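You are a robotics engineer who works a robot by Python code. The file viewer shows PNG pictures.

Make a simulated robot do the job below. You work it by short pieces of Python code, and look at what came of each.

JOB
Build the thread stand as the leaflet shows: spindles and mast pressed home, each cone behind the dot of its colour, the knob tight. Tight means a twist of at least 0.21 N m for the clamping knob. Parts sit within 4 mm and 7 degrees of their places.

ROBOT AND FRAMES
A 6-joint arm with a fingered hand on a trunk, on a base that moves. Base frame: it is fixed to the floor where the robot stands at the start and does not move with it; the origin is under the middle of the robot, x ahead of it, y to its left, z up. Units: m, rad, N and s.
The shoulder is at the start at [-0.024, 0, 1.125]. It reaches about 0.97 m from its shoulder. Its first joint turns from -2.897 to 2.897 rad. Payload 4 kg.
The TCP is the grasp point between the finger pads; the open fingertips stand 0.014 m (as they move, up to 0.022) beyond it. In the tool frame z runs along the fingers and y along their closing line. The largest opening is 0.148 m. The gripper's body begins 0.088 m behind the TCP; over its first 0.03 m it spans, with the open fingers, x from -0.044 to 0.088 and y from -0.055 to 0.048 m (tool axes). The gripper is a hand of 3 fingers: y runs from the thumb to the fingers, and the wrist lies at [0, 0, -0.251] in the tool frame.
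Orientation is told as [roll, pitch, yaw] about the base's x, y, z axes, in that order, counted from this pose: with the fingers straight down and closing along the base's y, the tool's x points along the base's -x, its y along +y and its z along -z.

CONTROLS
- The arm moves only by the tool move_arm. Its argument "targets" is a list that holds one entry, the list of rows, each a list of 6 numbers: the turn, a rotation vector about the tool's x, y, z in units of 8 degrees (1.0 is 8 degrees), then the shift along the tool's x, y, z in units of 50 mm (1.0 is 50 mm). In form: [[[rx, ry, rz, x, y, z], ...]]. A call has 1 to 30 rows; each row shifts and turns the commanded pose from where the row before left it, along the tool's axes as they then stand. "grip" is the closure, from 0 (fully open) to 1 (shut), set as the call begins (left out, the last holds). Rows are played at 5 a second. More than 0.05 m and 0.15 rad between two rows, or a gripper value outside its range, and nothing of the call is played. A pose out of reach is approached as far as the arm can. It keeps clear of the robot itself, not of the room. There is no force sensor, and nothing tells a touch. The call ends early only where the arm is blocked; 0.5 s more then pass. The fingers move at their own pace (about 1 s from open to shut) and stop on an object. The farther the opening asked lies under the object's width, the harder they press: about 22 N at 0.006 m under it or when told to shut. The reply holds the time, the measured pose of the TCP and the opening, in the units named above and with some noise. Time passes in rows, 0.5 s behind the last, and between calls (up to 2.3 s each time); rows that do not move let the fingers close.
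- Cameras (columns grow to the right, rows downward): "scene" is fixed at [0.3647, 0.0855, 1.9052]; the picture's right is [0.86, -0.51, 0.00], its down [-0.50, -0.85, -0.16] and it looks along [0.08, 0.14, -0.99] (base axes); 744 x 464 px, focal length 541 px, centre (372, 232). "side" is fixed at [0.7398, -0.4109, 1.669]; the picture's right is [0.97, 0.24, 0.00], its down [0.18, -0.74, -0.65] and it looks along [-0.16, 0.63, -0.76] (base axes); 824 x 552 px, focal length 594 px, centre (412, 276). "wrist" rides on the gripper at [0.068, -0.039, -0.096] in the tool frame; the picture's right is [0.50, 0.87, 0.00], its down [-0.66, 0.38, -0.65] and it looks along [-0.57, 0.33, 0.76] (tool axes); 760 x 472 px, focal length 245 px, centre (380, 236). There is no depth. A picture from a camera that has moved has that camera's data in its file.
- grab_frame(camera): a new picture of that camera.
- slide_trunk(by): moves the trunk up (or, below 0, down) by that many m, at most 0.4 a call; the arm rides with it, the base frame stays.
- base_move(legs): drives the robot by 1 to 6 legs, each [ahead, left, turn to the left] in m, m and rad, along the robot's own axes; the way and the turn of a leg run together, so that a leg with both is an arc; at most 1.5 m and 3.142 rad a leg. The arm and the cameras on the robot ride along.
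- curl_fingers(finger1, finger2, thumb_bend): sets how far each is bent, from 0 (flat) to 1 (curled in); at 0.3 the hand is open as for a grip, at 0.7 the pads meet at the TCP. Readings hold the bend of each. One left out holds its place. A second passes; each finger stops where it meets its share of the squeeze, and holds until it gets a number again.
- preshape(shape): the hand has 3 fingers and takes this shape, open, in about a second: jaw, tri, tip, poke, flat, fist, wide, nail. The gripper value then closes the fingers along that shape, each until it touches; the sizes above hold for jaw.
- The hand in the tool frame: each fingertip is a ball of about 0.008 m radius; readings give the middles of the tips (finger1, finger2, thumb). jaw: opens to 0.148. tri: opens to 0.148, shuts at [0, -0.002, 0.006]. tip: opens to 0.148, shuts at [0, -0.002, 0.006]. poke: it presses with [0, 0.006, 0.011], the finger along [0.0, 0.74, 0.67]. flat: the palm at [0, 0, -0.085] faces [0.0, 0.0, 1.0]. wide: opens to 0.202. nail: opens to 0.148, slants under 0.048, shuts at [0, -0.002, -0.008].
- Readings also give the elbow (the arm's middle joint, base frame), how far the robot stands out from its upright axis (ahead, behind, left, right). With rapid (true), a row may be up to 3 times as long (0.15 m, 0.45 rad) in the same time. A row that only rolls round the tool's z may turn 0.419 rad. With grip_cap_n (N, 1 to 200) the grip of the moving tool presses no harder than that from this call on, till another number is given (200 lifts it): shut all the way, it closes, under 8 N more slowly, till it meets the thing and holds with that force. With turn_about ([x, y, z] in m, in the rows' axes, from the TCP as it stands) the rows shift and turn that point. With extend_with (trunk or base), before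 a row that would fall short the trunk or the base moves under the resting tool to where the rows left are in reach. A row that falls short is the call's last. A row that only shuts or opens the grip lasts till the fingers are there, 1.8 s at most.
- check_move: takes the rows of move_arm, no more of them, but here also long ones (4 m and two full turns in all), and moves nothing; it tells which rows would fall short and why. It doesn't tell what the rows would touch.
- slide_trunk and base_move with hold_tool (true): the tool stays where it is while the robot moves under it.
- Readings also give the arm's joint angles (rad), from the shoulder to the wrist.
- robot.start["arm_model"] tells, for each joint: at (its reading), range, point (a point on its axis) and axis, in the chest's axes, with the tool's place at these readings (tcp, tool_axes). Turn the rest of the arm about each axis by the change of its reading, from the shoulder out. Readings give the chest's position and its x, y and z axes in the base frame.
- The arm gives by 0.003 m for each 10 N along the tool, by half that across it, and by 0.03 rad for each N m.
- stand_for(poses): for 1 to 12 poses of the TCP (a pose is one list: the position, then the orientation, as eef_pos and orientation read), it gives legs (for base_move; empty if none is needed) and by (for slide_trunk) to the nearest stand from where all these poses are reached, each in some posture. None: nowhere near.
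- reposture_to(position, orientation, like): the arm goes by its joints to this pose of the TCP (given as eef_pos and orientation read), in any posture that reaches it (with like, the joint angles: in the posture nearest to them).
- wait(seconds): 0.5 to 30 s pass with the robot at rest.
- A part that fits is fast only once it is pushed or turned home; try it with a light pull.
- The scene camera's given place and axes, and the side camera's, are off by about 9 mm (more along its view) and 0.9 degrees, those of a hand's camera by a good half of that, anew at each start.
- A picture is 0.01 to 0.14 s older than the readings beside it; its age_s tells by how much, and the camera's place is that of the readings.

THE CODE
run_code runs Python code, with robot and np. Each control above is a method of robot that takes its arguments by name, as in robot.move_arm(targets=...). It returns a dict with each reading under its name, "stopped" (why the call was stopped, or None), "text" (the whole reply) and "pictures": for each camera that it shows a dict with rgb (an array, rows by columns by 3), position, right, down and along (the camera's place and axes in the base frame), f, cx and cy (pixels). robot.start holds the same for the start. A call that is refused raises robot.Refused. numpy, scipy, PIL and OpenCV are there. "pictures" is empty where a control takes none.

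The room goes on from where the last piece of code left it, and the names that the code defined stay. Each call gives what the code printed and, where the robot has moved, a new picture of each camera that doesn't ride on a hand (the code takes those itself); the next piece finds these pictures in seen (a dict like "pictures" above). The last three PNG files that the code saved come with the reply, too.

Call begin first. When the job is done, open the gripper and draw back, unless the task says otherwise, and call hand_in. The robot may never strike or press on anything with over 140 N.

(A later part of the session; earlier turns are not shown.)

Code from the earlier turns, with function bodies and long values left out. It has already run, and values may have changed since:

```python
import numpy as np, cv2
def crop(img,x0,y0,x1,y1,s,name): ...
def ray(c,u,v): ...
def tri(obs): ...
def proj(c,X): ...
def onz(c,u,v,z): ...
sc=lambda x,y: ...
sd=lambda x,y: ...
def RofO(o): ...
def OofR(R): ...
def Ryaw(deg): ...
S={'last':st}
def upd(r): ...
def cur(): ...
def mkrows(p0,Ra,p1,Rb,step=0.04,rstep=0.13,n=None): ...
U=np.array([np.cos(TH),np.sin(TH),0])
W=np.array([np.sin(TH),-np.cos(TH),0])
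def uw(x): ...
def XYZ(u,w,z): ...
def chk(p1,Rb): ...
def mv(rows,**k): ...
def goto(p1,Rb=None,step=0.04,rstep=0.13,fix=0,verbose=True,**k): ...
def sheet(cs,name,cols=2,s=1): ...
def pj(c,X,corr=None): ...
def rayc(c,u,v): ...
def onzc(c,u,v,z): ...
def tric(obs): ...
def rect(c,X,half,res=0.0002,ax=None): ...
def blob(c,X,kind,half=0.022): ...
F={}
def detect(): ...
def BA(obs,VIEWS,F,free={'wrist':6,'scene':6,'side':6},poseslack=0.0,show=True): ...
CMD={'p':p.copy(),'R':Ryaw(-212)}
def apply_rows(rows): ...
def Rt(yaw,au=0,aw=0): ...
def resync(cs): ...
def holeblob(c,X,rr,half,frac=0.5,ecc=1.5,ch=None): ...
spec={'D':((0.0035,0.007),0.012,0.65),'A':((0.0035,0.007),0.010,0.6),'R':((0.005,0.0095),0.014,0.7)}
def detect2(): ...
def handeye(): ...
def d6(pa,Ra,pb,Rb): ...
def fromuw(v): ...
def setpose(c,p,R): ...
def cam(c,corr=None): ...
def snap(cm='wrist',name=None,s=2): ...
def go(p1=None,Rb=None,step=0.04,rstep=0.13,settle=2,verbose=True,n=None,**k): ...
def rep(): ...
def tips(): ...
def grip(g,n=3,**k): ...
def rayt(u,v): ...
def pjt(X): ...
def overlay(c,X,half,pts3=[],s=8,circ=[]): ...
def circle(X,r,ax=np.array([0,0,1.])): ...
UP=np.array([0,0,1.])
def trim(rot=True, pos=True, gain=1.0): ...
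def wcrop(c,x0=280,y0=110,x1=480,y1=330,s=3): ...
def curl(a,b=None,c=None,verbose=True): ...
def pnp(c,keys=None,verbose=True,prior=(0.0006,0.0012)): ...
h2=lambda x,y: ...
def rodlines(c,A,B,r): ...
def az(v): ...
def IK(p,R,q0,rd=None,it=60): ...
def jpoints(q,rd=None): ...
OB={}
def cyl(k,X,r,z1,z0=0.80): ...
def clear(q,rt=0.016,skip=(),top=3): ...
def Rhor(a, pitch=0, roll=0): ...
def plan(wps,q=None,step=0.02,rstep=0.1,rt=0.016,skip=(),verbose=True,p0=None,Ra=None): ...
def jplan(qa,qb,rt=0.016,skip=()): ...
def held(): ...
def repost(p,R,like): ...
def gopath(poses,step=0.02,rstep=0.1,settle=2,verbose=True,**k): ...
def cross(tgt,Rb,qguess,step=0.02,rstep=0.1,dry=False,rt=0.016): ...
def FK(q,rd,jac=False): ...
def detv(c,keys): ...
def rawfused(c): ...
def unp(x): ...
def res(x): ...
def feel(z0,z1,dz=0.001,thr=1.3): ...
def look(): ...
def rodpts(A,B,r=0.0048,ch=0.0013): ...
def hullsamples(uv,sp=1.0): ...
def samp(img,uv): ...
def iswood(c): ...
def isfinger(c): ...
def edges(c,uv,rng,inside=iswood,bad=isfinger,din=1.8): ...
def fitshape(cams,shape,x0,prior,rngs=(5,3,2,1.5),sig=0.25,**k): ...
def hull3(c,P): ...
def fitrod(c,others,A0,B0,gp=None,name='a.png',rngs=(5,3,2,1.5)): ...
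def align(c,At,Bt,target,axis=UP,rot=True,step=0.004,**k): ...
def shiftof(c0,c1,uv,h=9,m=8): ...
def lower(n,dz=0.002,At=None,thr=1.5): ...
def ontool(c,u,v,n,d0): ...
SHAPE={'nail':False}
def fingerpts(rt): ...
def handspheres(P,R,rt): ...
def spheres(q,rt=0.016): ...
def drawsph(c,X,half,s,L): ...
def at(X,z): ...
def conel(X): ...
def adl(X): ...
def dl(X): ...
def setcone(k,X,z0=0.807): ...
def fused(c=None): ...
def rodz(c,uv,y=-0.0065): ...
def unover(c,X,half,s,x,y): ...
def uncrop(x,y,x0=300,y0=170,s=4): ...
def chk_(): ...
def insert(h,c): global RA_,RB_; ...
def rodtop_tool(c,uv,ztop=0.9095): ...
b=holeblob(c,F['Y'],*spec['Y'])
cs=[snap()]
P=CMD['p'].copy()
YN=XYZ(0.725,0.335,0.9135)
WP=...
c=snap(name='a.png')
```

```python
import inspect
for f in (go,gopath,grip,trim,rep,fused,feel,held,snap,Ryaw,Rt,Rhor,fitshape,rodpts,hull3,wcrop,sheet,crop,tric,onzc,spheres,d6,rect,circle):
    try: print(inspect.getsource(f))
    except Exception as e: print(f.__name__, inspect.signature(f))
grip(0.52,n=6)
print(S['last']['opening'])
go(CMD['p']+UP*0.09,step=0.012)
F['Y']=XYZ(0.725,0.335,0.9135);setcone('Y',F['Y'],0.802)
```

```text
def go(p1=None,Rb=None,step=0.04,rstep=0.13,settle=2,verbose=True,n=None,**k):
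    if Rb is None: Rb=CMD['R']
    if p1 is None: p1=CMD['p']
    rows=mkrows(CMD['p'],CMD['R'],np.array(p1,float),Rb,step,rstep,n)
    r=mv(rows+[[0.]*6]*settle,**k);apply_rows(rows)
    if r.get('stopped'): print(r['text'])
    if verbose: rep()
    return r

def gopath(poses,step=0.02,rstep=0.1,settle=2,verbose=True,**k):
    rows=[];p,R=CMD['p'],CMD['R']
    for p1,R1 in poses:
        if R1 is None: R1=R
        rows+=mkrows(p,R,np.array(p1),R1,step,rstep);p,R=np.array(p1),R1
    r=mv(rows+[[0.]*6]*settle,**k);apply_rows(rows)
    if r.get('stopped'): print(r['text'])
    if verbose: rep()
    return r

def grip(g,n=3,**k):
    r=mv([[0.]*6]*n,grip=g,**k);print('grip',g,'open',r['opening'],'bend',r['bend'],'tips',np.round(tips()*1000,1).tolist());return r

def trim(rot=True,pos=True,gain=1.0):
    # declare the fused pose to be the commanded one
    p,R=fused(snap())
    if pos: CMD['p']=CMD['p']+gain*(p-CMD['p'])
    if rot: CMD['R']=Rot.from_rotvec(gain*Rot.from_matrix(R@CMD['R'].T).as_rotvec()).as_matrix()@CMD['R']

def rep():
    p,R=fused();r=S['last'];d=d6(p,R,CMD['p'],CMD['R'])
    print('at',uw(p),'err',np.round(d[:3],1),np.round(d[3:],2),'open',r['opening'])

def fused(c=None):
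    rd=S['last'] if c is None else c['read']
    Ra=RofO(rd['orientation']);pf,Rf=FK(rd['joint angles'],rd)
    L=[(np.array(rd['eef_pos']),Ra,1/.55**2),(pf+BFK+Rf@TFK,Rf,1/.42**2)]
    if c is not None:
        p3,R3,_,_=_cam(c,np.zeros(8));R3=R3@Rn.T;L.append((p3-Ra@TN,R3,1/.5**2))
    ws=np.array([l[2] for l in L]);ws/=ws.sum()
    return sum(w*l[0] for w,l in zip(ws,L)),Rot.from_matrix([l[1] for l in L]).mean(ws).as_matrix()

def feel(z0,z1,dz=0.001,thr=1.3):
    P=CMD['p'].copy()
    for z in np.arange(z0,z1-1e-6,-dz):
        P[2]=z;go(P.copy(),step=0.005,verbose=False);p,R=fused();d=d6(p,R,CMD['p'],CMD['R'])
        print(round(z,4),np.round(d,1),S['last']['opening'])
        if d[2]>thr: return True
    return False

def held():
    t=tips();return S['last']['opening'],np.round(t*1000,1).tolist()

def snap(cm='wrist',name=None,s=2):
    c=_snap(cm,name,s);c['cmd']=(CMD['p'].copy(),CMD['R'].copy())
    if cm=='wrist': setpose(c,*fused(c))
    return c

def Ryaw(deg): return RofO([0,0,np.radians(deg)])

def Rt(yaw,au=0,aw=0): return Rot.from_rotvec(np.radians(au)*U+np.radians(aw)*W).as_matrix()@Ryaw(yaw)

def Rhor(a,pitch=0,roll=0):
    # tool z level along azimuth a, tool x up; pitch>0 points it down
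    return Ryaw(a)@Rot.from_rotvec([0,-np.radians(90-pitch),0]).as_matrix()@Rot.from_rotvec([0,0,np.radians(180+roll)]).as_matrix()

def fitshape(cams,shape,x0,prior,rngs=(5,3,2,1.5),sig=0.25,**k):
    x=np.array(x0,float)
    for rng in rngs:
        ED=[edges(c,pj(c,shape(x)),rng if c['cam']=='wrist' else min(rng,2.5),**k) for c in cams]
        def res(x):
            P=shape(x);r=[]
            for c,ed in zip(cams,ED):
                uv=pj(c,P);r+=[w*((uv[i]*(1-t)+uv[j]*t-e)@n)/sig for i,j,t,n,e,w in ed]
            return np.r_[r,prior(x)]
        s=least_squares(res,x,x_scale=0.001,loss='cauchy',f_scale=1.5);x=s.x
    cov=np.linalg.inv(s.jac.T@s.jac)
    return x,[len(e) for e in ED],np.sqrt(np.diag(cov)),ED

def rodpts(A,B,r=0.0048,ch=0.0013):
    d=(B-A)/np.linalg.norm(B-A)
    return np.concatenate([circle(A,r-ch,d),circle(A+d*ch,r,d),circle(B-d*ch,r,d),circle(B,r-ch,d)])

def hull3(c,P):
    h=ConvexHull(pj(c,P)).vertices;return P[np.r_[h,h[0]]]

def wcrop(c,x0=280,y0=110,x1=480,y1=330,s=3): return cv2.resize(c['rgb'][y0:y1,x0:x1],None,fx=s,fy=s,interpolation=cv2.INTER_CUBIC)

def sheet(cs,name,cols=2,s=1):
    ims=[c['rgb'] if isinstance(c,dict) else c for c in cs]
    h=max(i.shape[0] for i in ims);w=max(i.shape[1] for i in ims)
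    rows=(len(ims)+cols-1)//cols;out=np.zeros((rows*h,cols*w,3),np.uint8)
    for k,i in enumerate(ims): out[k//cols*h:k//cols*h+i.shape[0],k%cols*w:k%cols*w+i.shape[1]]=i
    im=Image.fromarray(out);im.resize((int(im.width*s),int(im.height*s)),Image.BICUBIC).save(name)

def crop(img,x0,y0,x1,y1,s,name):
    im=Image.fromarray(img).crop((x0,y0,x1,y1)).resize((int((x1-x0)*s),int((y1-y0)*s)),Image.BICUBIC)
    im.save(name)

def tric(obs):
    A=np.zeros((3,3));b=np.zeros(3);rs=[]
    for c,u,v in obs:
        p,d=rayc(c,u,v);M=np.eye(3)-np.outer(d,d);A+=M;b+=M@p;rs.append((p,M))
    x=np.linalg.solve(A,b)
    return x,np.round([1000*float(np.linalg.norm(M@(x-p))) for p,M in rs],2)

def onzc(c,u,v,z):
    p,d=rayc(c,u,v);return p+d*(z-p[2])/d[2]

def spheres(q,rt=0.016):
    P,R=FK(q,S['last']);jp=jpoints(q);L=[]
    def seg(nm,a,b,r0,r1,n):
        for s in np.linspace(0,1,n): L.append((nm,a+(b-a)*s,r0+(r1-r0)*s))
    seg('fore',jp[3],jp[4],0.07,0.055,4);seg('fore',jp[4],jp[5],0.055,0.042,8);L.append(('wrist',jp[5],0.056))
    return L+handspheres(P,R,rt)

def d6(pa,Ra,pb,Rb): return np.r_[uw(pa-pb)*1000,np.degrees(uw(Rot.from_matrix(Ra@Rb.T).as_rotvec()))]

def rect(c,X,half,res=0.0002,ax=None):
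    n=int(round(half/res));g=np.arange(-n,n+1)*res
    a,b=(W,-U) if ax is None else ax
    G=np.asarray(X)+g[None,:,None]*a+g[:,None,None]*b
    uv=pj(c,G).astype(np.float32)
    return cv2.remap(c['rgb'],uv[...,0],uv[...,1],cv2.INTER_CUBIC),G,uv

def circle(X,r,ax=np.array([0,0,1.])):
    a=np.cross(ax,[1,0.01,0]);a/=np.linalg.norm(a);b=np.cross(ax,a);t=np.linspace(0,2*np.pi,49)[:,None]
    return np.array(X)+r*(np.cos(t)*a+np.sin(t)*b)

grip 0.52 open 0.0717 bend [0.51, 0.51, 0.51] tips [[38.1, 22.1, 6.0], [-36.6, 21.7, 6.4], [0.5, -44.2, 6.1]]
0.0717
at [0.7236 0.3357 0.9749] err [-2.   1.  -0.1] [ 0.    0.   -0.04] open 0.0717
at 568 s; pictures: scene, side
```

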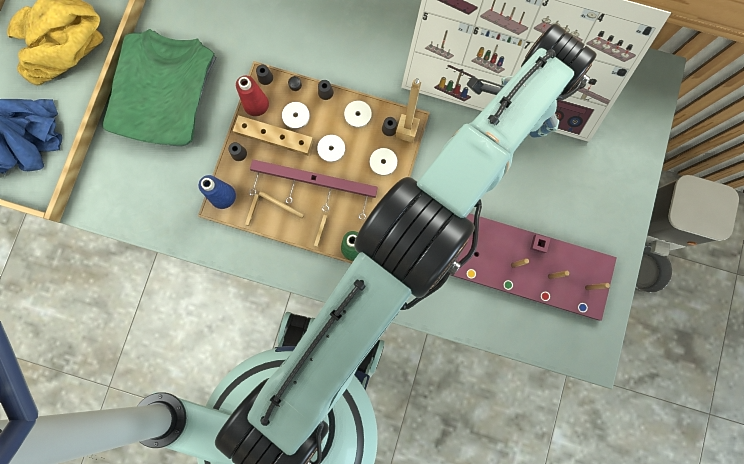

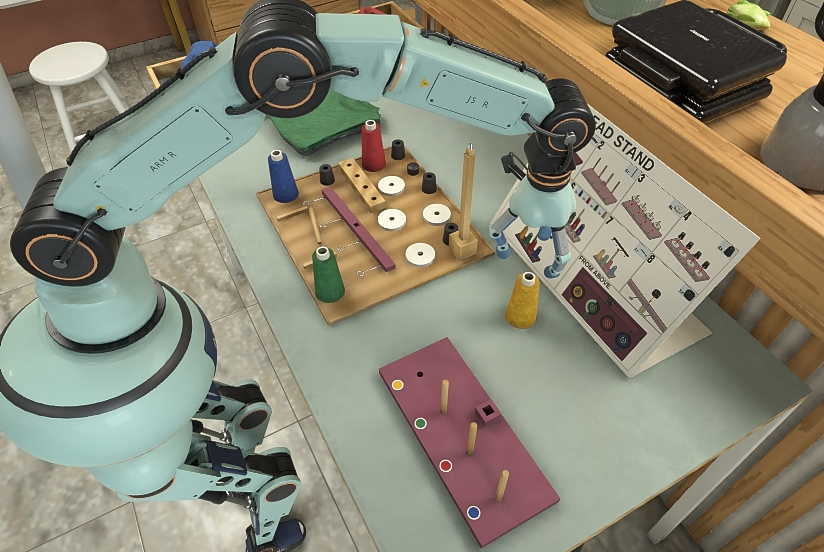

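```python
cS=snap('scene');cD=snap('side')
X0=XYZ(0.49,-0.04,0.812)
def topv(c,X,half,res=0.0003):
    return rect(c,X,half,res)[0]
sheet([topv(cS,X0,0.12),topv(cD,X0,0.12)],'a.png')
print(OB.keys())
```

```text
dict_keys(['A1', 'A2', 'A3', 'A4', 'mast', 'mastblock', 'sock', 'P3', 'cR0', 'cR1', 'cR2', 'cR3', 'cR4', 'cR9', 'cB0', 'cB1', 'cB2', 'cB3', 'cB4', 'cB9', 'cG0', 'cG1', 'cG2', 'cG3', 'cG4', 'cG9', 'rack0', 'rack1', 'rack2', 'rack3', 'rack4', 'rack5', 'rack6', 'rack7', 'rack8', 'rack9', 'rack10', 'rack11', 'rack12', 'rack13', 'P2', 'P1', 'cY0', 'cY1', 'cY2', 'cY3', 'cY4', 'cY9'])
at 568 s; pictures: a.png
```

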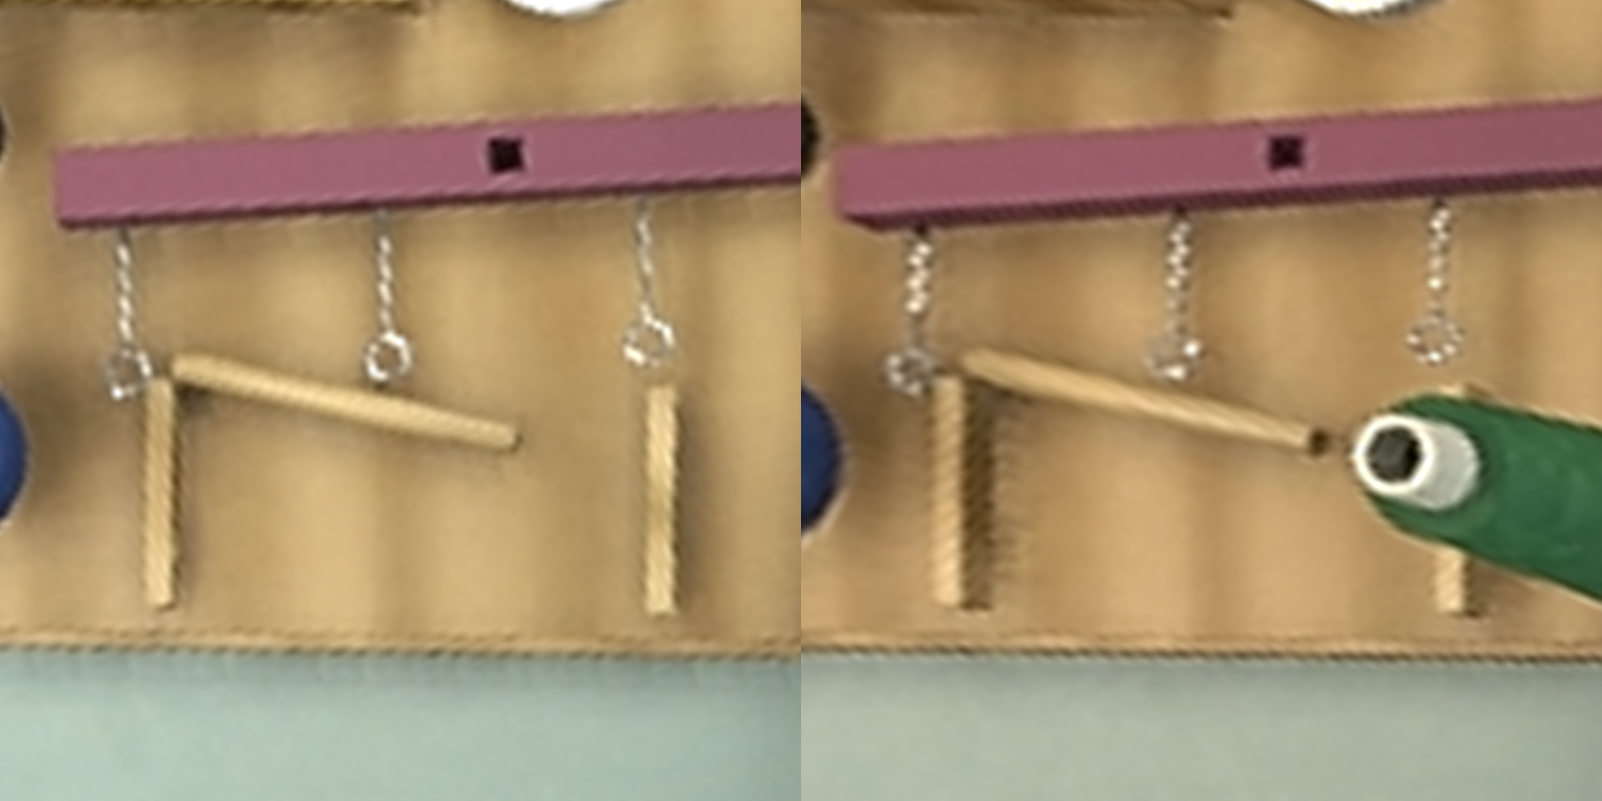

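```python
print([ (j['range']) for j in robot.start['arm_model']['joints']] if 'joints' in robot.start['arm_model'] else robot.start['arm_model'])
A0=XYZ(0.4996,-0.1075,0.8117);B0=XYZ(0.4786,-0.004,0.8117)
print(np.degrees(np.arctan2(*(A0-B0)[[1,0]])))
q=plan([(XYZ(0.70,0.335,1.0),None),(XYZ(0.54,0.33,1.0),Ryaw(-30)),(XYZ(0.50,0.15,1.0),Ryaw(40)),(XYZ(0.485,-0.025,1.0),Ryaw(121.5)),(XYZ(0.485,-0.025,0.88),None),(XYZ(0.485,-0.025,0.82),None)],rt=0.025)
```

```text
{'at': [-0.06929, -0.07191, 0.0, 2.09405, -0.011, 0.98733, -1.4961], 'range': [[-2.86234, 2.86234], [-1.46608, 2.05949], [0.0, 0.0], [0.03491, 2.56563], [-2.86234, 2.86234], [-2.00713, 2.00713], [-3.00197, 3.00197]], 'point': [[0.03, 0.0, -0.1675], [0.03, 0.0, 0.0], [0.022, -0.0006, 0.112], [0.041, 0.0008, 0.3762], [0.1568, 0.0088, 0.3621], [0.3678, 0.0235, 0.2596], [0.377, 0.0235, 0.1903]], 'axis': [[0.0, 0.0, -1.0], [-0.0693, 0.9976, 0.0], [0.0, 0.0, 0.0], [-0.0693, 0.9976, 0.0], [0.8977, 0.0623, -0.4362], [-0.074, 0.9972, -0.0099], [0.1322, 0.0, -0.9912]], 'slides': [False, False, False, False, False, False, False], 'tcp': [0.4009, 0.0234, 0.0112], 'tool_axes': [[-0.9912, 0.0, -0.1322], [0.0, 1.0, 0.0], [0.1322, 0.0, -0.9912]]}
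121.53046966713312
[0.7   0.335 1.   ] q [0.4  0.66 1.22 0.06 1.13 0.1 ] ikerr 0.0 dq 0.05 [(('cam', 'mast'), 56), (('f0', 'cY9'), 61), (('f1', 'cY9'), 62)]
[0.54 0.33 1.  ] q [ 0.52  0.31  1.86  0.09  0.85 -0.88] ikerr 0.0 dq 0.11 [(('cam', 'mast'), 67), (('f0', 'cY9'), 75), (('f1', 'cY9'), 81)]
[0.5  0.15 1.  ] q [ 0.13  0.09  2.19  0.03  0.73 -1.67] ikerr 0.0 dq 0.07 [(('f0', 'cG9'), 73), (('f0', 'cG4'), 81), (('f2', 'cG9'), 94)]
[ 0.485 -0.025  1.   ] q [-0.36  0.1   2.18 -0.07  0.74 -2.54] ikerr 0.0 dq 0.06 [(('f0', 'cG9'), 70), (('f0', 'cG4'), 79), (('f2', 'cG9'), 82)]
[ 0.485 -0.025  0.88 ] q [-0.34  0.38  2.24 -0.12  0.4  -2.5 ] ikerr 0.0 dq 0.06 [(('f0', 'table'), 67), (('f1', 'table'), 67), (('f2', 'table'), 67)]
[ 0.485 -0.025  0.82 ] q [-0.34  0.54  2.23 -0.18  0.25 -2.44] ikerr 0.0 dq 0.04 [(('f0', 'table'), 7), (('f2', 'table'), 7), (('f1', 'table'), 7)]
at 568 s; pictures: none, as the robot has not moved
```

```python
gopath([(XYZ(0.70,0.335,1.0),None),(XYZ(0.54,0.33,1.0),Ryaw(-30))],step=0.03,rstep=0.13)
gopath([(XYZ(0.50,0.15,1.0),Ryaw(40)),(XYZ(0.485,-0.025,1.0),Ryaw(121.5))],step=0.03,rstep=0.13)
upd(robot.preshape(shape='nail'));SHAPE['nail']=True
grip(0.79,n=4,grip_cap_n=5)
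c1=snap()
go(XYZ(0.485,-0.025,0.90),step=0.02);c2=snap()
go(XYZ(0.485,-0.025,0.86),step=0.01);c3=snap(name='a.png')
print(S['last']['joint angles'])
```

```text
at [0.5396 0.3288 0.9999] err [-0.4 -1.2 -0.1] [0.03 0.02 0.2 ] open 0.0717
at [ 0.4844 -0.0253  1.0014] err [-0.6 -0.3  1.4] [ 0.   -0.04  0.17] open 0.0717
grip 0.79 open 0.031 bend [0.66, 0.66, 0.55] tips [[19.8, 11.5, -7.7], [-20.7, 12.4, -8.0], [0.3, -24.4, -6.9]]
at [ 0.4834 -0.0243  0.9009] err [-1.6  0.7  0.9] [-0.03 -0.13  0.02] open 0.031
at [ 0.4837 -0.0253  0.8612] err [-1.3 -0.3  1.2] [ 0.   -0.09  0.04] open 0.031
[-0.344, 0.426, 0.0, 2.244, -0.127, 0.351, -2.487]
at 582 s; pictures: scene, side, a.png
```

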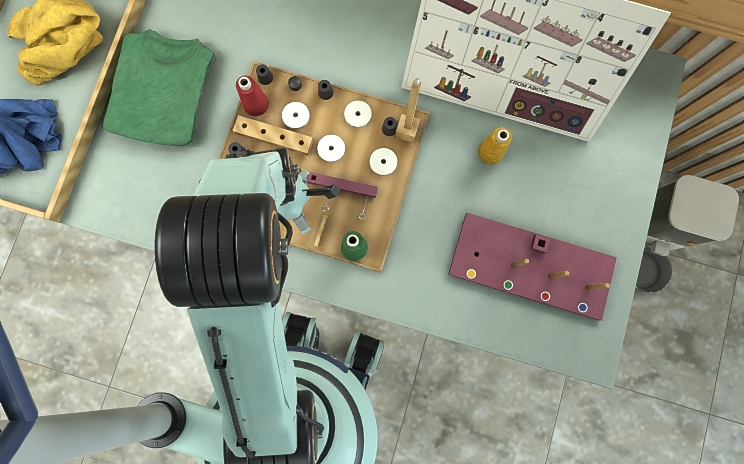

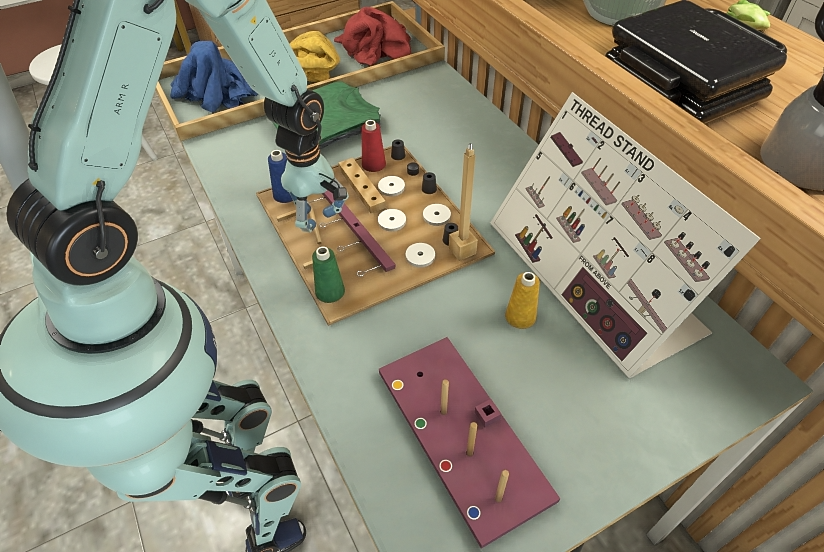

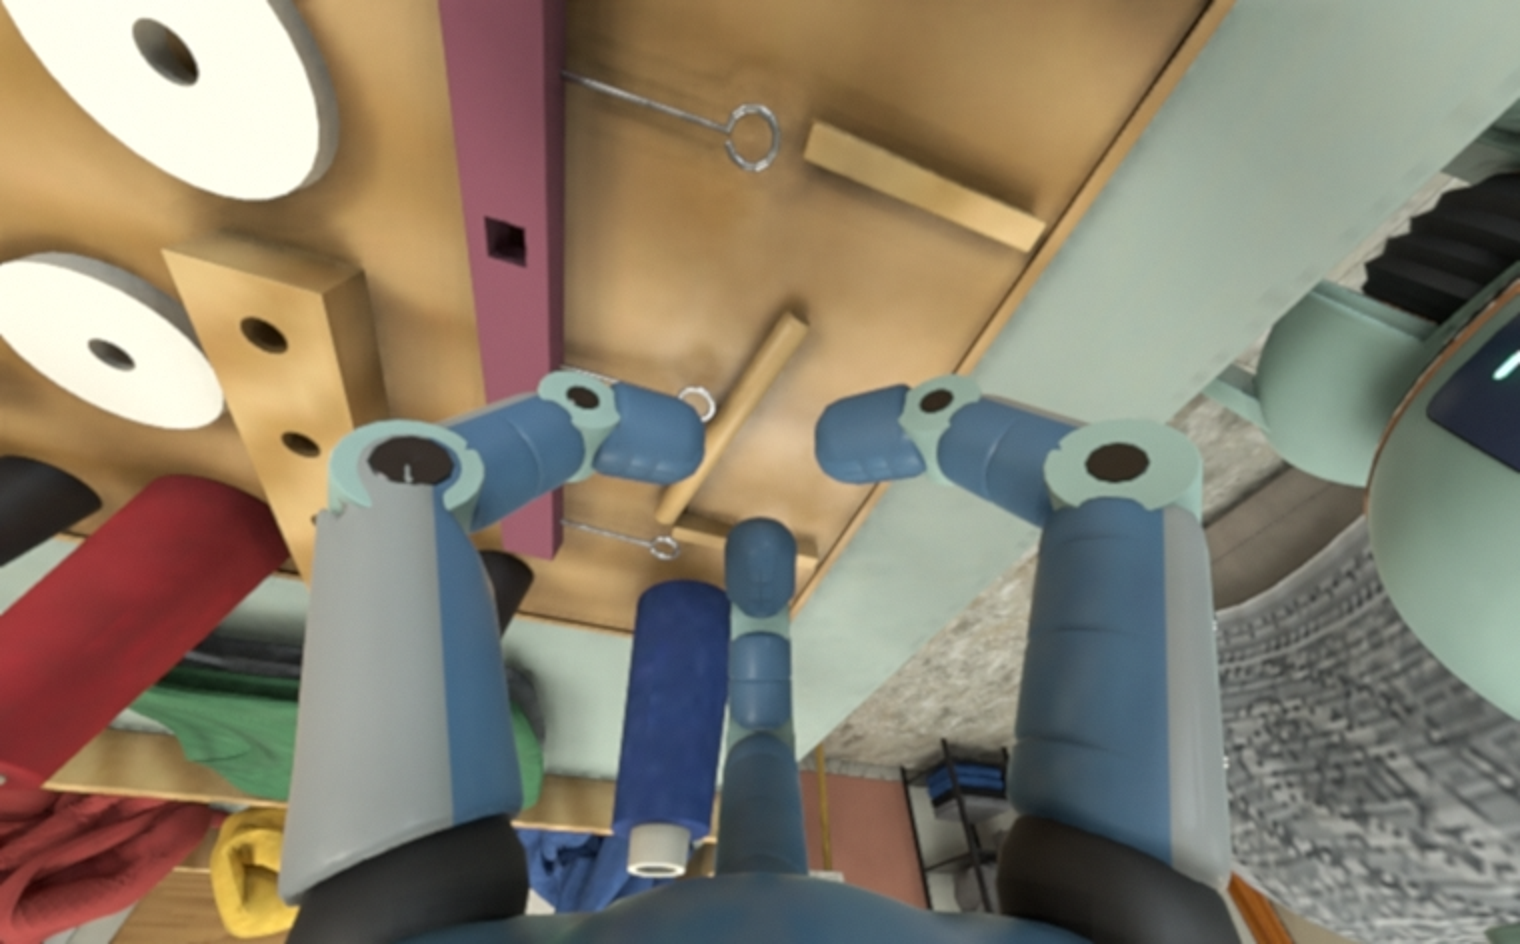

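```python
sh=lambda x:rodpts(np.r_[x[0],x[1],x[4]],np.r_[x[2],x[3],x[4]],0.0046)
pr=lambda x:[(np.hypot(x[0]-x[2],x[1]-x[3])-0.105)/0.0002,(x[4]-0.8117)/0.0005]+list((x[:4]-np.r_[A0[:2],B0[:2]])/0.005)
x,n,sd,ED=fitshape([c2,c3,cS,cD],sh,np.r_[A0[:2],B0[:2],0.8117],pr)
A4_,B4_=np.r_[x[0],x[1],x[4]],np.r_[x[2],x[3],x[4]]
print(uw(A4_),uw(B4_),n,sd*1000)
d=(A4_-B4_)/0.105;yaw4=np.degrees(np.arctan2(d[1],d[0]));Rg=Ryaw(yaw4);print(yaw4)
G=B4_+d*0.022+Rg[:,1]*0.0045
print(uw(G))
ring,e=tric([(c3,*h2(697,403)),(cS,*pj(cS,XYZ(0.503,-0.0436,0.812))),(cD,*pj(cD,XYZ(0.503,-0.0436,0.812)))]);print(uw(ring),e)
P_=[hull3(c3,sh(x))]
fp=[]
for a in np.radians([30,150,270]):
    e_=np.array([np.cos(a),np.sin(a),0])
    for r,z,s in fingerpts(0.0235)[1:]:
        fp.append(circle(at(G,0.812)+Rg@(e_*r),s))
        print(np.degrees(a).round(),np.round(uw(at(G,0.803)+Rg@(e_*r+[0,0,z])),4),s)
sheet([overlay(c3,G,130,P_+fp,s=3),overlay(cS,G,48,[hull3(cS,sh(x))]+fp,s=8)],'a.png')
```

```text
[ 0.5044 -0.0986  0.8269] [0.4761 0.0222 0.8269] [73, 79, 12, 26] [0.5092 0.5733 0.5149 0.6055 0.5836]
119.82097278093305
[ 0.4777 -0.0041  0.8269]
[ 0.502  -0.0429  0.8141] [1.4  0.72 1.13]
30.0 [0.4376 0.0386 0.848 ] 0.0125
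30.0 [0.4467 0.0289 0.821 ] 0.01
30.0 [0.4602 0.0145 0.812 ] 0.009
150.0 [ 0.4608 -0.0601  0.848 ] 0.0125
150.0 [ 0.4646 -0.0474  0.821 ] 0.01
150.0 [ 0.4703 -0.0285  0.812 ] 0.009
270.0 [0.5347 0.0092 0.848 ] 0.0125
270.0 [0.5218 0.0062 0.821 ] 0.01
270.0 [0.5025 0.0017 0.812 ] 0.009
at 582 s; pictures: a.png
```

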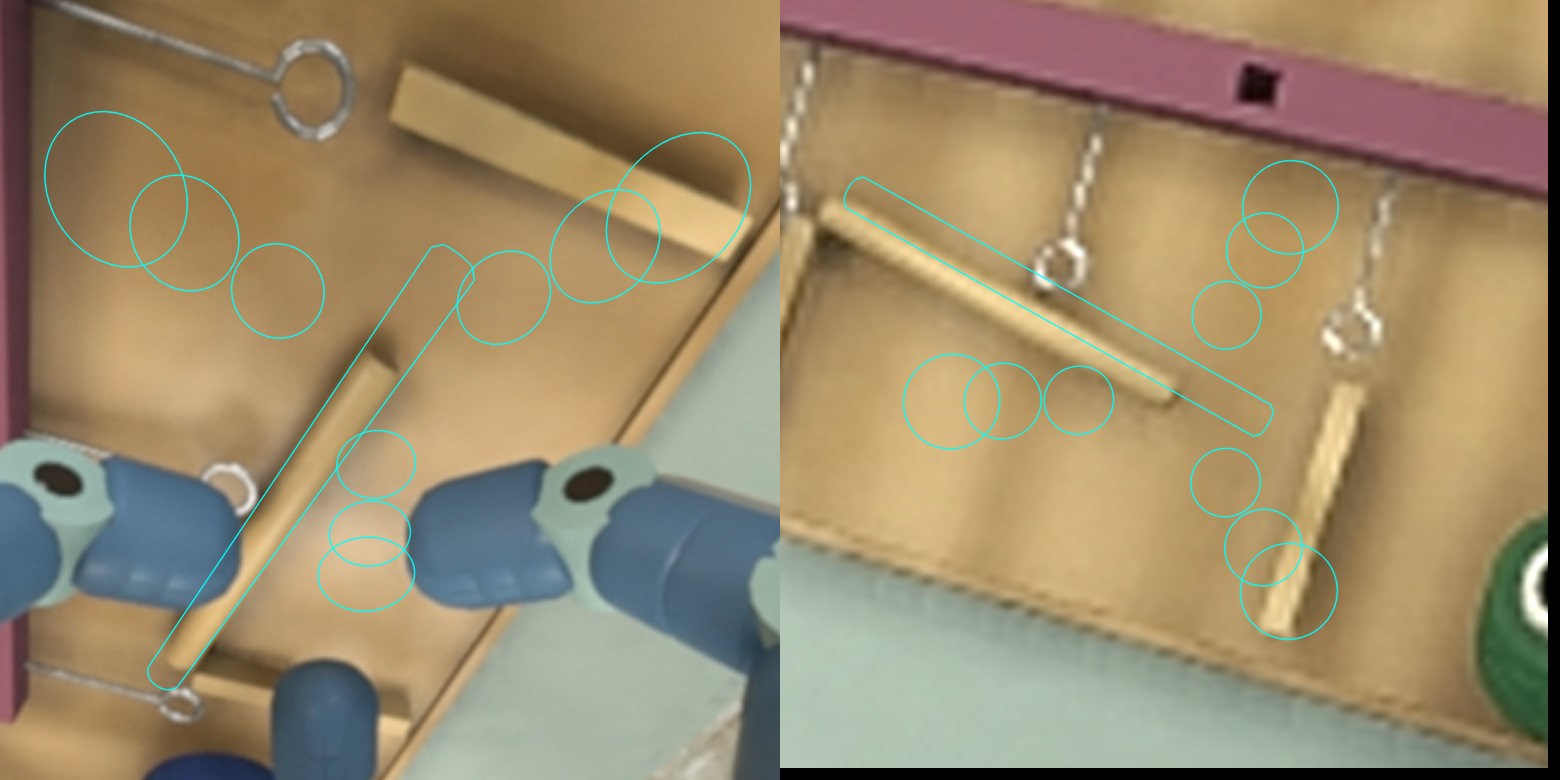

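```python
def ends(x):
    B=np.r_[x[0],x[1],0.8117];a=x[2]*10;return B+0.105*np.array([np.cos(a),np.sin(a),0]),B
sh=lambda x:rodpts(*ends(x),0.0046)
x0=np.r_[B0[:2],np.radians(121.5)/10]
x,n,sd,ED=fitshape([c2,c3,cS,cD],sh,x0,lambda x:list((x-x0)/0.003),rngs=(3,2,1.5))
A4_,B4_=ends(x)
print(uw(A4_),uw(B4_),n,sd*1000)
d=(A4_-B4_)/0.105;yaw4=np.degrees(np.arctan2(d[1],d[0]));Rg=Ryaw(yaw4);print(yaw4)
G=B4_+d*0.021+Rg[:,1]*0.0045
print(uw(G))
P_=[hull3(c3,sh(x))]
fp=[]
for a in np.radians([30,150,270]):
    e_=np.array([np.cos(a),np.sin(a),0])
    for r,z,s in fingerpts(0.0235)[1:]:
        fp.append(circle(at(G,0.812)+Rg@(e_*r),s))
sheet([overlay(c3,G,130,P_+fp,s=3),overlay(cS,G,48,[hull3(cS,sh(x))]+fp,s=8)],'a.png')
```

```text
[ 0.5011 -0.1068  0.8117] [ 0.4784 -0.0043  0.8117] [64, 63, 11, 4] [0.3249 0.5386 0.1703]
120.51505780542807
[ 0.4785 -0.0258  0.8117]
at 582 s; pictures: a.png
```

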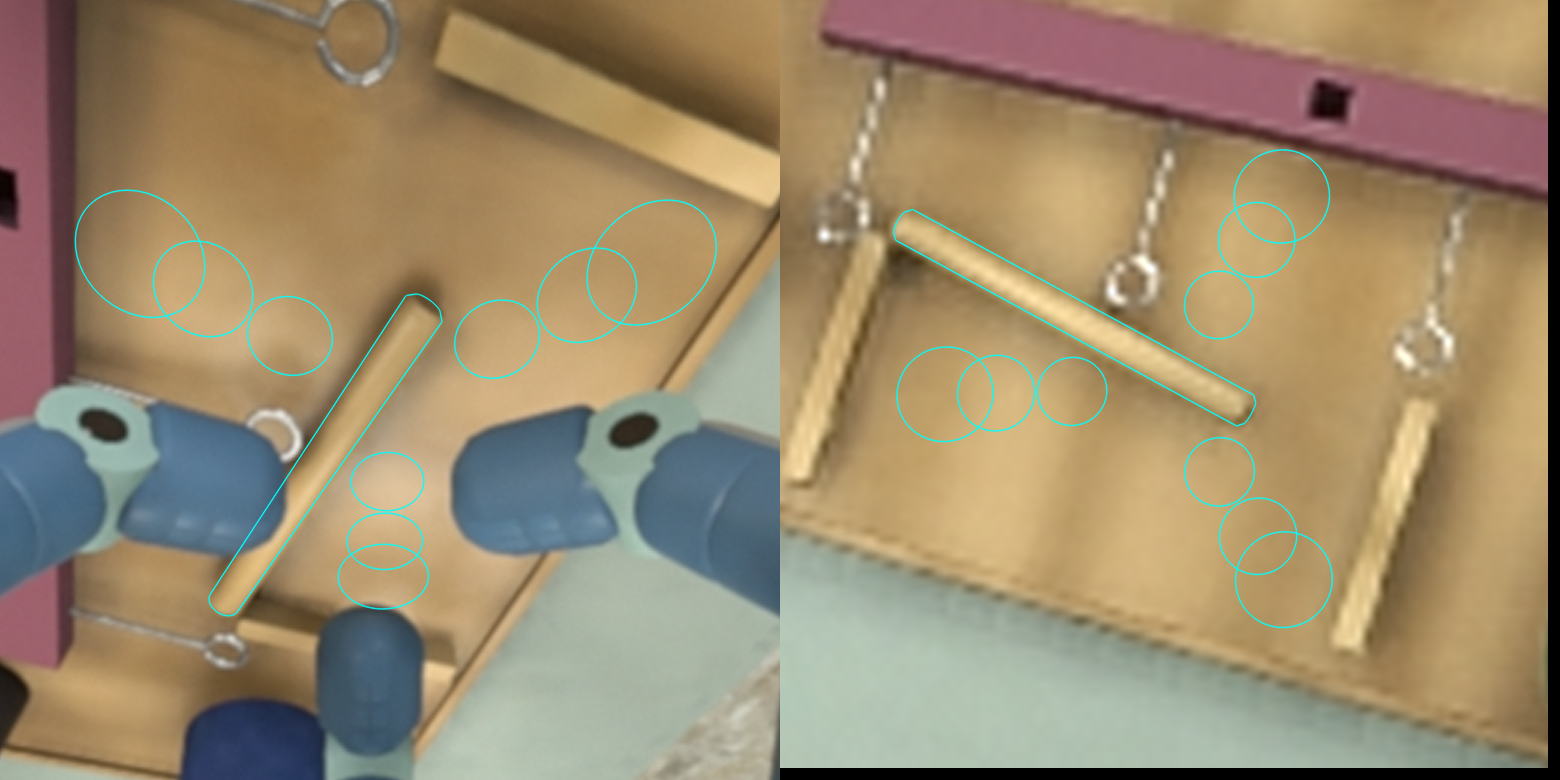

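```python
G=B4_+d*0.022+Rg[:,1]*0.0045
go(at(G,0.84),Rg,step=0.008,rstep=0.03);trim();go(at(G,0.82),Rg,step=0.006);trim(gain=0.6);go(at(G,0.81),Rg,step=0.004)
feel(0.806,0.800,thr=1.2)
c=snap();p,R=c['tool'];print('rod in tool',np.round(R.T@(A4_-p)*1000,1),np.round(R.T@(B4_-p)*1000,1),held(),S['last']['joint angles'])
sheet([overlay(c,G,130,[hull3(c,sh(x))],s=4)],'a.png',cols=1)
```

```text
at [ 0.4766 -0.0269  0.8414] err [-2.1 -0.1  1.4] [ 0.03 -0.15  0.02] open 0.031
at [ 0.4796 -0.027   0.8191] err [ 0.9 -0.3 -0.9] [ 0.04 -0.06 -0.01] open 0.031
at [ 0.4782 -0.027   0.8094] err [-0.5 -0.2 -0.6] [ 0.02 -0.12 -0.03] open 0.031
0.806 [-0.6 -0.7 -0.5  0.  -0.1  0.1] 0.031
0.805 [-0.3 -0.3  0.1  0.  -0.1 -0. ] 0.0311
0.804 [ 0.4 -0.6  0.7  0.   0.  -0. ] 0.0314
0.803 [ 0.3 -0.5  1.6  0.   0.  -0. ] 0.0319
rod in tool [-82.5  -4.2  -7. ] [22.5 -4.2 -7.1] (0.0319, [[19.9, 11.7, -8.9], [-19.5, 12.0, -8.9], [0.0, -23.1, -8.5]]) [-0.346, 0.576, 0.0, 2.239, -0.218, 0.206, -2.372]
at 589 s; pictures: scene, side, a.png
```

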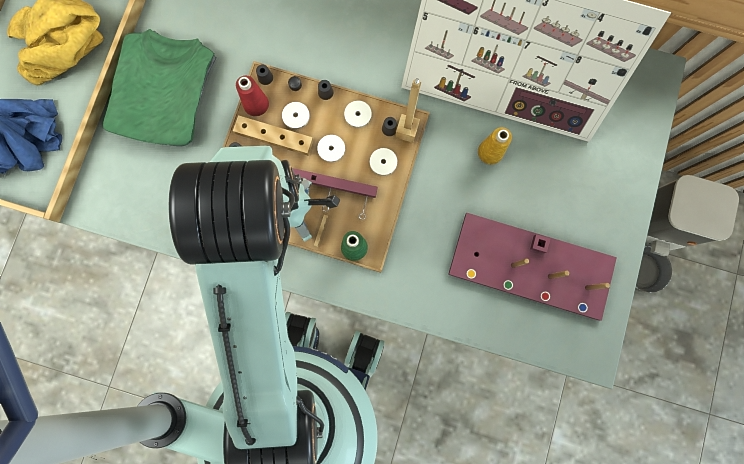

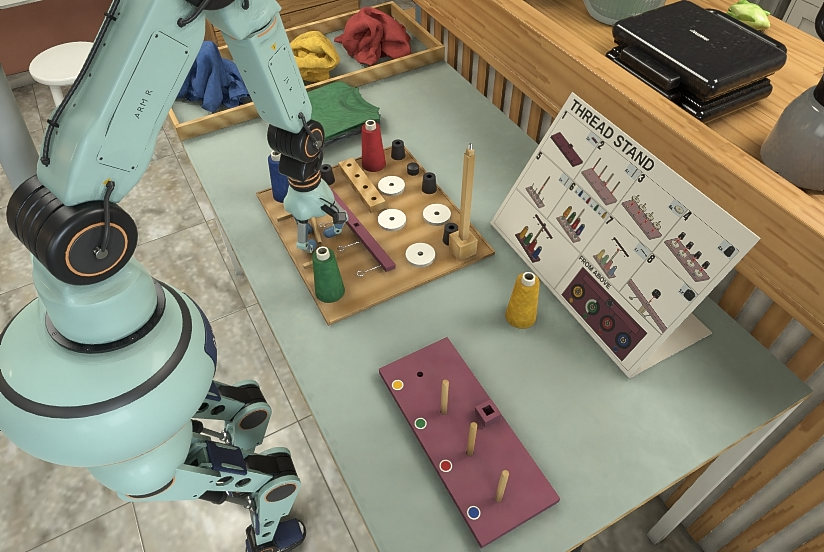

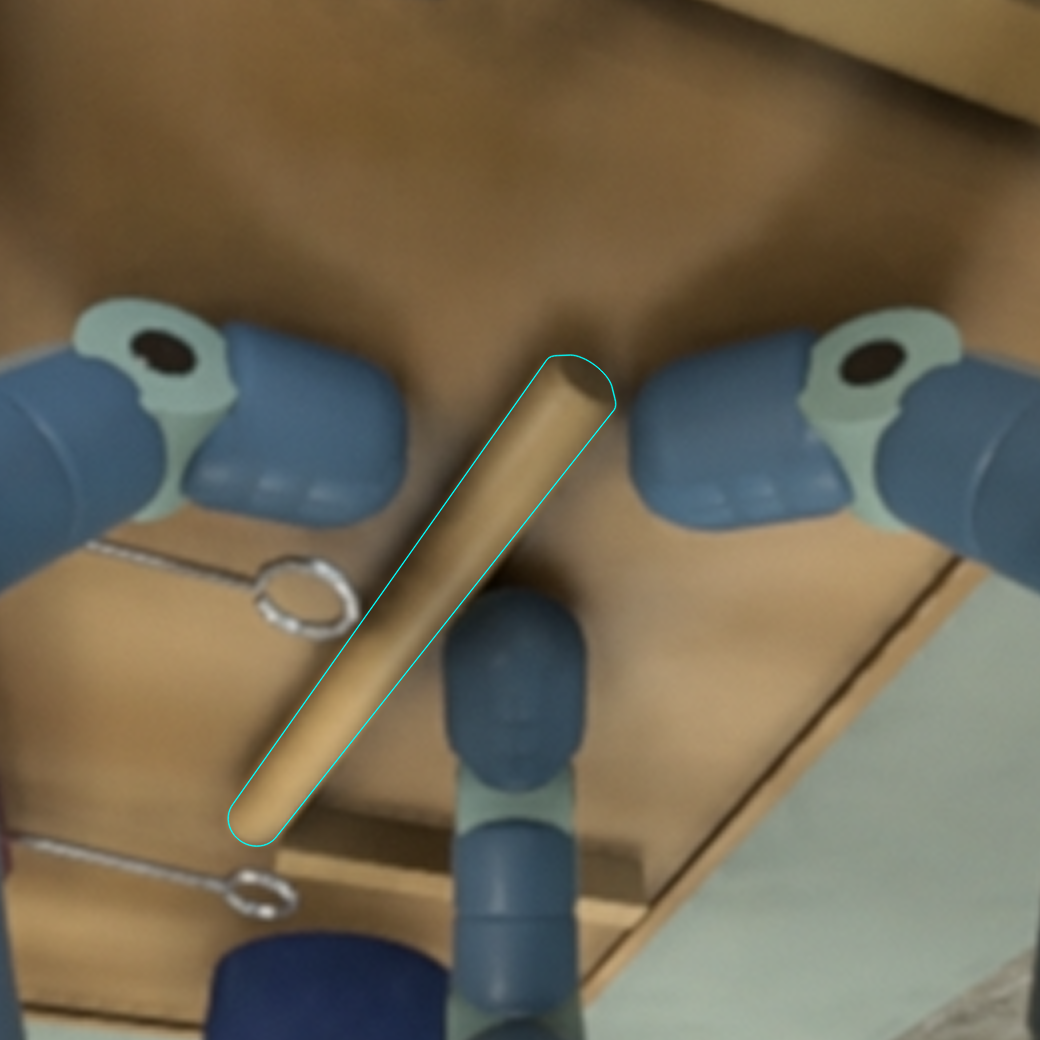

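```python
grip(1.0,n=8,grip_cap_n=5)
ca=snap()
go(CMD['p']+UP*0.012,step=0.003);print(held())
go(CMD['p']+UP*0.04,step=0.008);print(held())
cb=snap()
RA_,RB_=np.array([0.0225,-0.0055,-0.008]),np.array([-0.0825,-0.0055,-0.008])
RA_,RB_=fitrod(cb,[snap('scene'),snap('side')],RA_,RB_,gp=[-0.0055,-0.008])
sheet([wcrop(ca),wcrop(cb)],'b.png')
```

```text
grip 1.0 open 0.0093 bend [0.75, 0.74, 0.58] tips [[7.4, 4.1, -9.2], [-7.2, 3.2, -9.6], [-0.1, -17.0, -9.3]]
at [ 0.4778 -0.0271  0.8152] err [-0.9 -0.3  0.2] [ 0.04 -0.05  0.03] open 0.0087
(0.0087, [[7.4, 4.1, -9.2], [-7.2, 3.2, -9.6], [-0.1, -15.2, -8.7]])
at [ 0.4784 -0.0272  0.8554] err [-0.3 -0.5  0.4] [ 0.05 -0.05  0.09] open 0.0087
(0.0087, [[7.4, 4.1, -9.2], [-7.2, 3.2, -9.6], [-0.1, -15.2, -8.7]])
tool A [22.4 -7.2 -7.9] B [-82.6  -6.   -7.3] r 4.83 n [81, 0, 24] sd [0.45 0.32 0.86 0.46 0.19 0.28]
world B [ 0.5021 -0.1064  0.8631] tilt deg [-11.69  56.09]
at 593 s; pictures: scene, side, a.png, b.png
```

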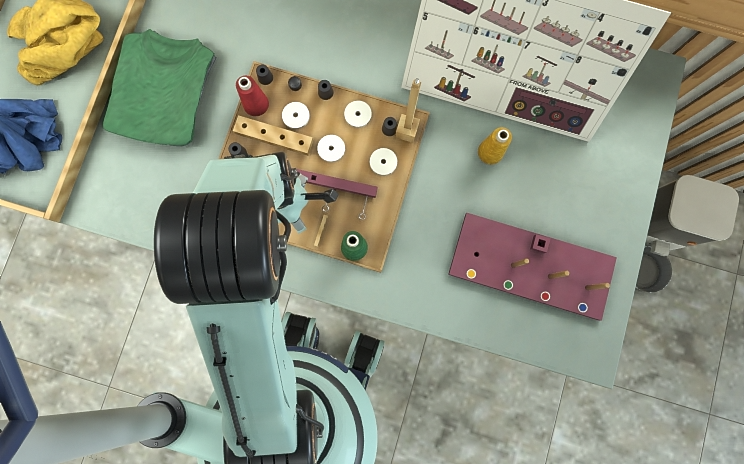

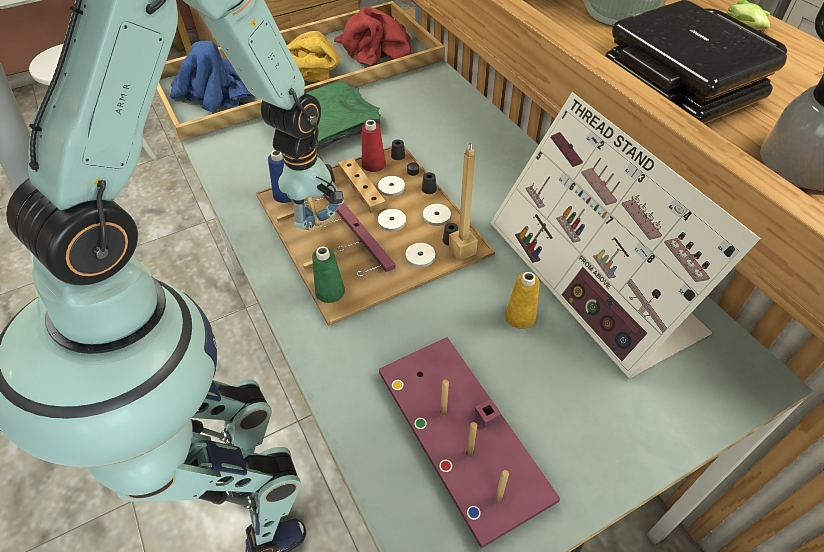

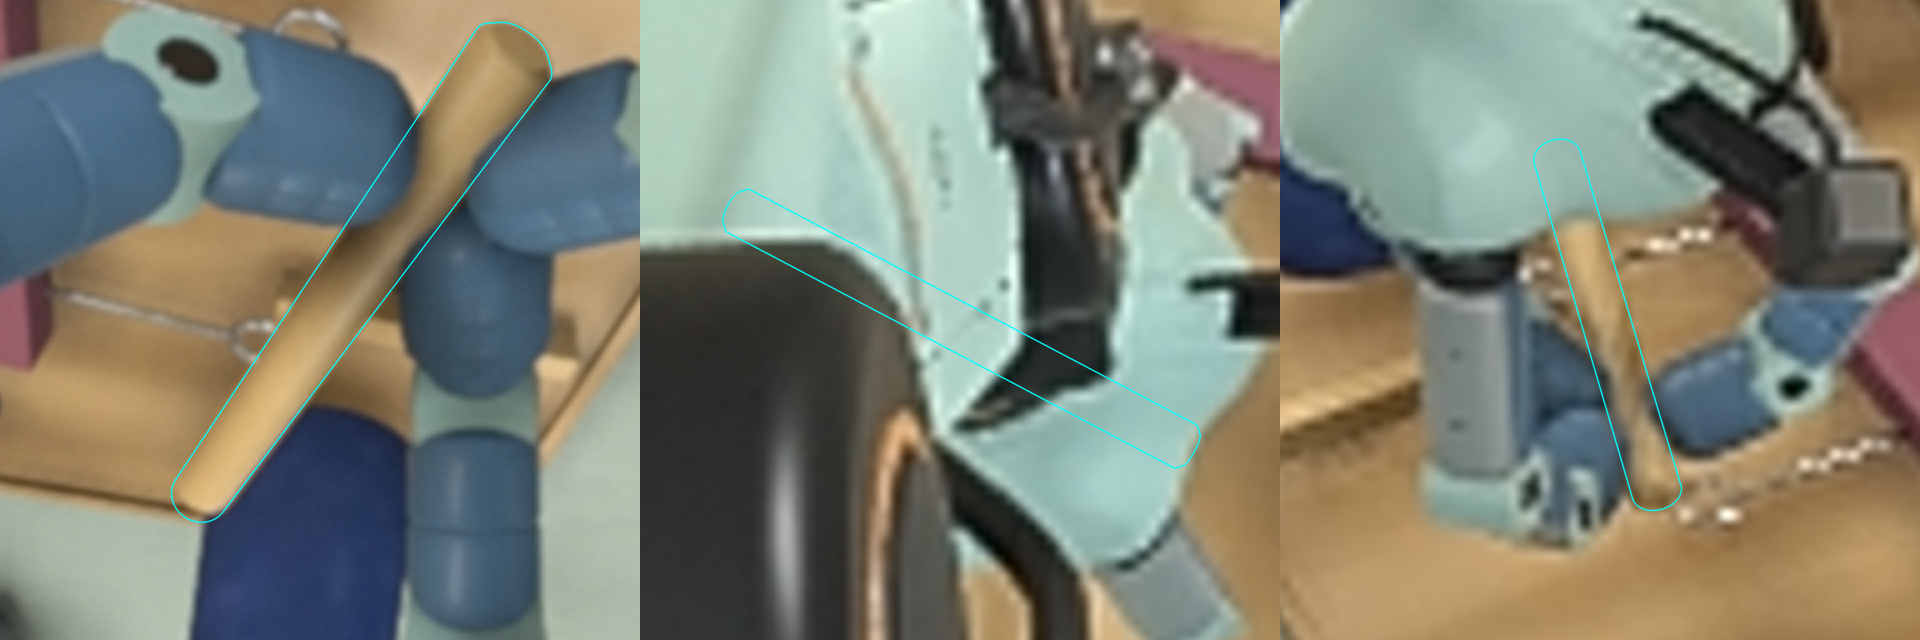

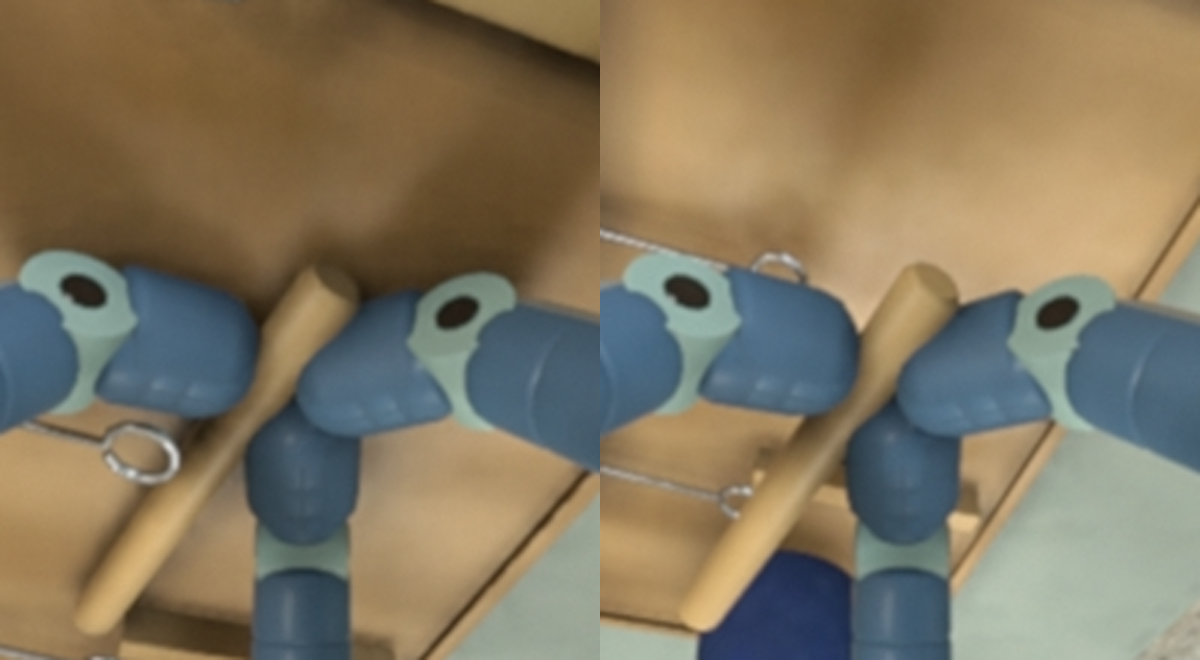

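```python
cref0=cb
w1=[(XYZ(0.50,-0.02,0.96),Ryaw(120)),(XYZ(0.54,0.10,0.96),Ryaw(50)),(XYZ(0.56,0.25,0.96),Ryaw(-20)),(XYZ(0.60,0.40,0.97),Ryaw(-100)),(XYZ(0.60,0.48,1.03),Ryaw(-175))]
q=plan(w1)
qb,e=IK(XYZ(0.58,0.55,1.04),Rhor(2),[0.8,0.8,0,2.0,0,-1.4,1.6]);print(qb,e);jplan(q,qb)
for a in (-10,10,30,45,60):
    print(a);plan([(at(F['h0'],1.03),Rhor(a)),(at(F['h0'],0.886),None)],q=qb,p0=XYZ(0.58,0.55,1.04),Ra=Rhor(2))
```

```text
[ 0.5  -0.02  0.96] q [-0.33  0.21  2.17 -0.07  0.64 -2.54] ikerr 0.0 dq 0.05 [(('f0', 'cG4'), 68), (('f1', 'cB4'), 70), (('f0', 'cG3'), 71)]
[0.54 0.1  0.96] q [-0.01  0.24  2.1  -0.    0.67 -1.69] ikerr 0.0 dq 0.07 [(('f0', 'cG9'), 70), (('f0', 'cG4'), 73), (('f2', 'cG4'), 87)]
[0.56 0.25 0.96] q [ 0.34  0.34  1.95  0.07  0.73 -0.86] ikerr 0.0 dq 0.07 [(('f0', 'cG9'), 70), (('f0', 'cG4'), 73), (('f1', 'mast'), 83)]
[0.6  0.4  0.97] q [0.57 0.56 1.54 0.09 0.94 0.3 ] ikerr 0.0 dq 0.09 [(('f1', 'P1'), 99), (('f0', 'cY4'), 104), (('f0', 'cY9'), 104)]
[0.6  0.48 1.03] q [0.69 0.62 1.25 0.09 1.17 1.5 ] ikerr 0.0 dq 0.09 [(('f1', 'P1'), 100), (('f2', 'P1'), 111), (('f0', 'cY9'), 116)]
[ 0.7977  0.6633  0.      2.1855 -0.0847 -1.3794  1.6822] 5.603279828751815e-09
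[[0.6, 0.48, 1.03], [0.619, 0.529, 0.985], [0.629, 0.568, 0.961], [0.632, 0.591, 0.956], [0.625, 0.596, 0.97], [0.609, 0.582, 0.999], [0.58, 0.55, 1.04]]
[(('f1', 'P3'), 58), (('f1', 'P2'), 63), (('hand', 'P2'), 79), (('hand', 'P1'), 87)]
-10
[0.502 0.361 1.03 ] q [ 0.24  0.61  2.57  0.69 -1.74  1.75] ikerr 0.0389 dq 0.1 [(('f1', 'P1'), 62), (('f1', 'P2'), 66), (('wrist', 'cG9'), 77)]
[0.502 0.361 0.886] q [ 0.23  1.12  2.39  0.75 -1.93  1.93] ikerr 0.0273 dq 0.07 [(('f1', 'base'), 8), (('f1', 'table'), 25), (('fore', 'cG4'), 25)]
10
[0.502 0.361 1.03 ] q [ 0.6   0.64  2.57 -0.03 -1.91  1.64] ikerr 0.0779 dq 0.06 [(('f1', 'P1'), 62), (('f1', 'P2'), 66), (('hand', 'P1'), 87)]
[0.502 0.361 0.886] q [ 0.56  1.18  2.46  0.02 -2.01  1.65] ikerr 0.0669 dq 0.08 [(('f1', 'base'), -11), (('f1', 'table'), -9), (('wrist', 'belly'), 9)]
30
[0.502 0.361 1.03 ] q [ 0.95  0.66  2.57 -0.74 -1.8   1.51] ikerr 0.0248 dq 0.07 [(('f1', 'P1'), 63), (('f1', 'P2'), 66), (('hand', 'P1'), 87)]
[0.502 0.361 0.886] q [ 0.89  1.16  2.37 -0.74 -2.    1.34] ikerr 0.0144 dq 0.07 [(('f1', 'base'), 8), (('f1', 'table'), 25), (('wrist', 'belly'), 38)]
45
[0.502 0.361 1.03 ] q [ 1.09  0.67  2.46 -1.13 -1.7   1.57] ikerr 0.0 dq 0.1 [(('f1', 'P1'), 62), (('f1', 'P2'), 65), (('hand', 'P1'), 88)]
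[0.502 0.361 0.886] q [ 1.04  1.13  2.24 -1.12 -1.81  1.35] ikerr 0.0 dq 0.06 [(('f1', 'base'), 8), (('f1', 'table'), 25), (('f1', 'P1'), 43)]
60
[0.502 0.361 1.03 ] q [ 1.14  0.71  2.27 -1.43 -1.68  1.69] ikerr 0.0 dq 0.13 [(('f1', 'P1'), 62), (('f1', 'P2'), 65), (('f1', 'P3'), 88)]
[0.502 0.361 0.886] q [ 1.1   1.12  2.07 -1.41 -1.71  1.48] ikerr 0.0 dq 0.05 [(('f1', 'base'), 8), (('f1', 'table'), 25), (('f1', 'P1'), 32)]
at 593 s; pictures: none, as the robot has not moved
```

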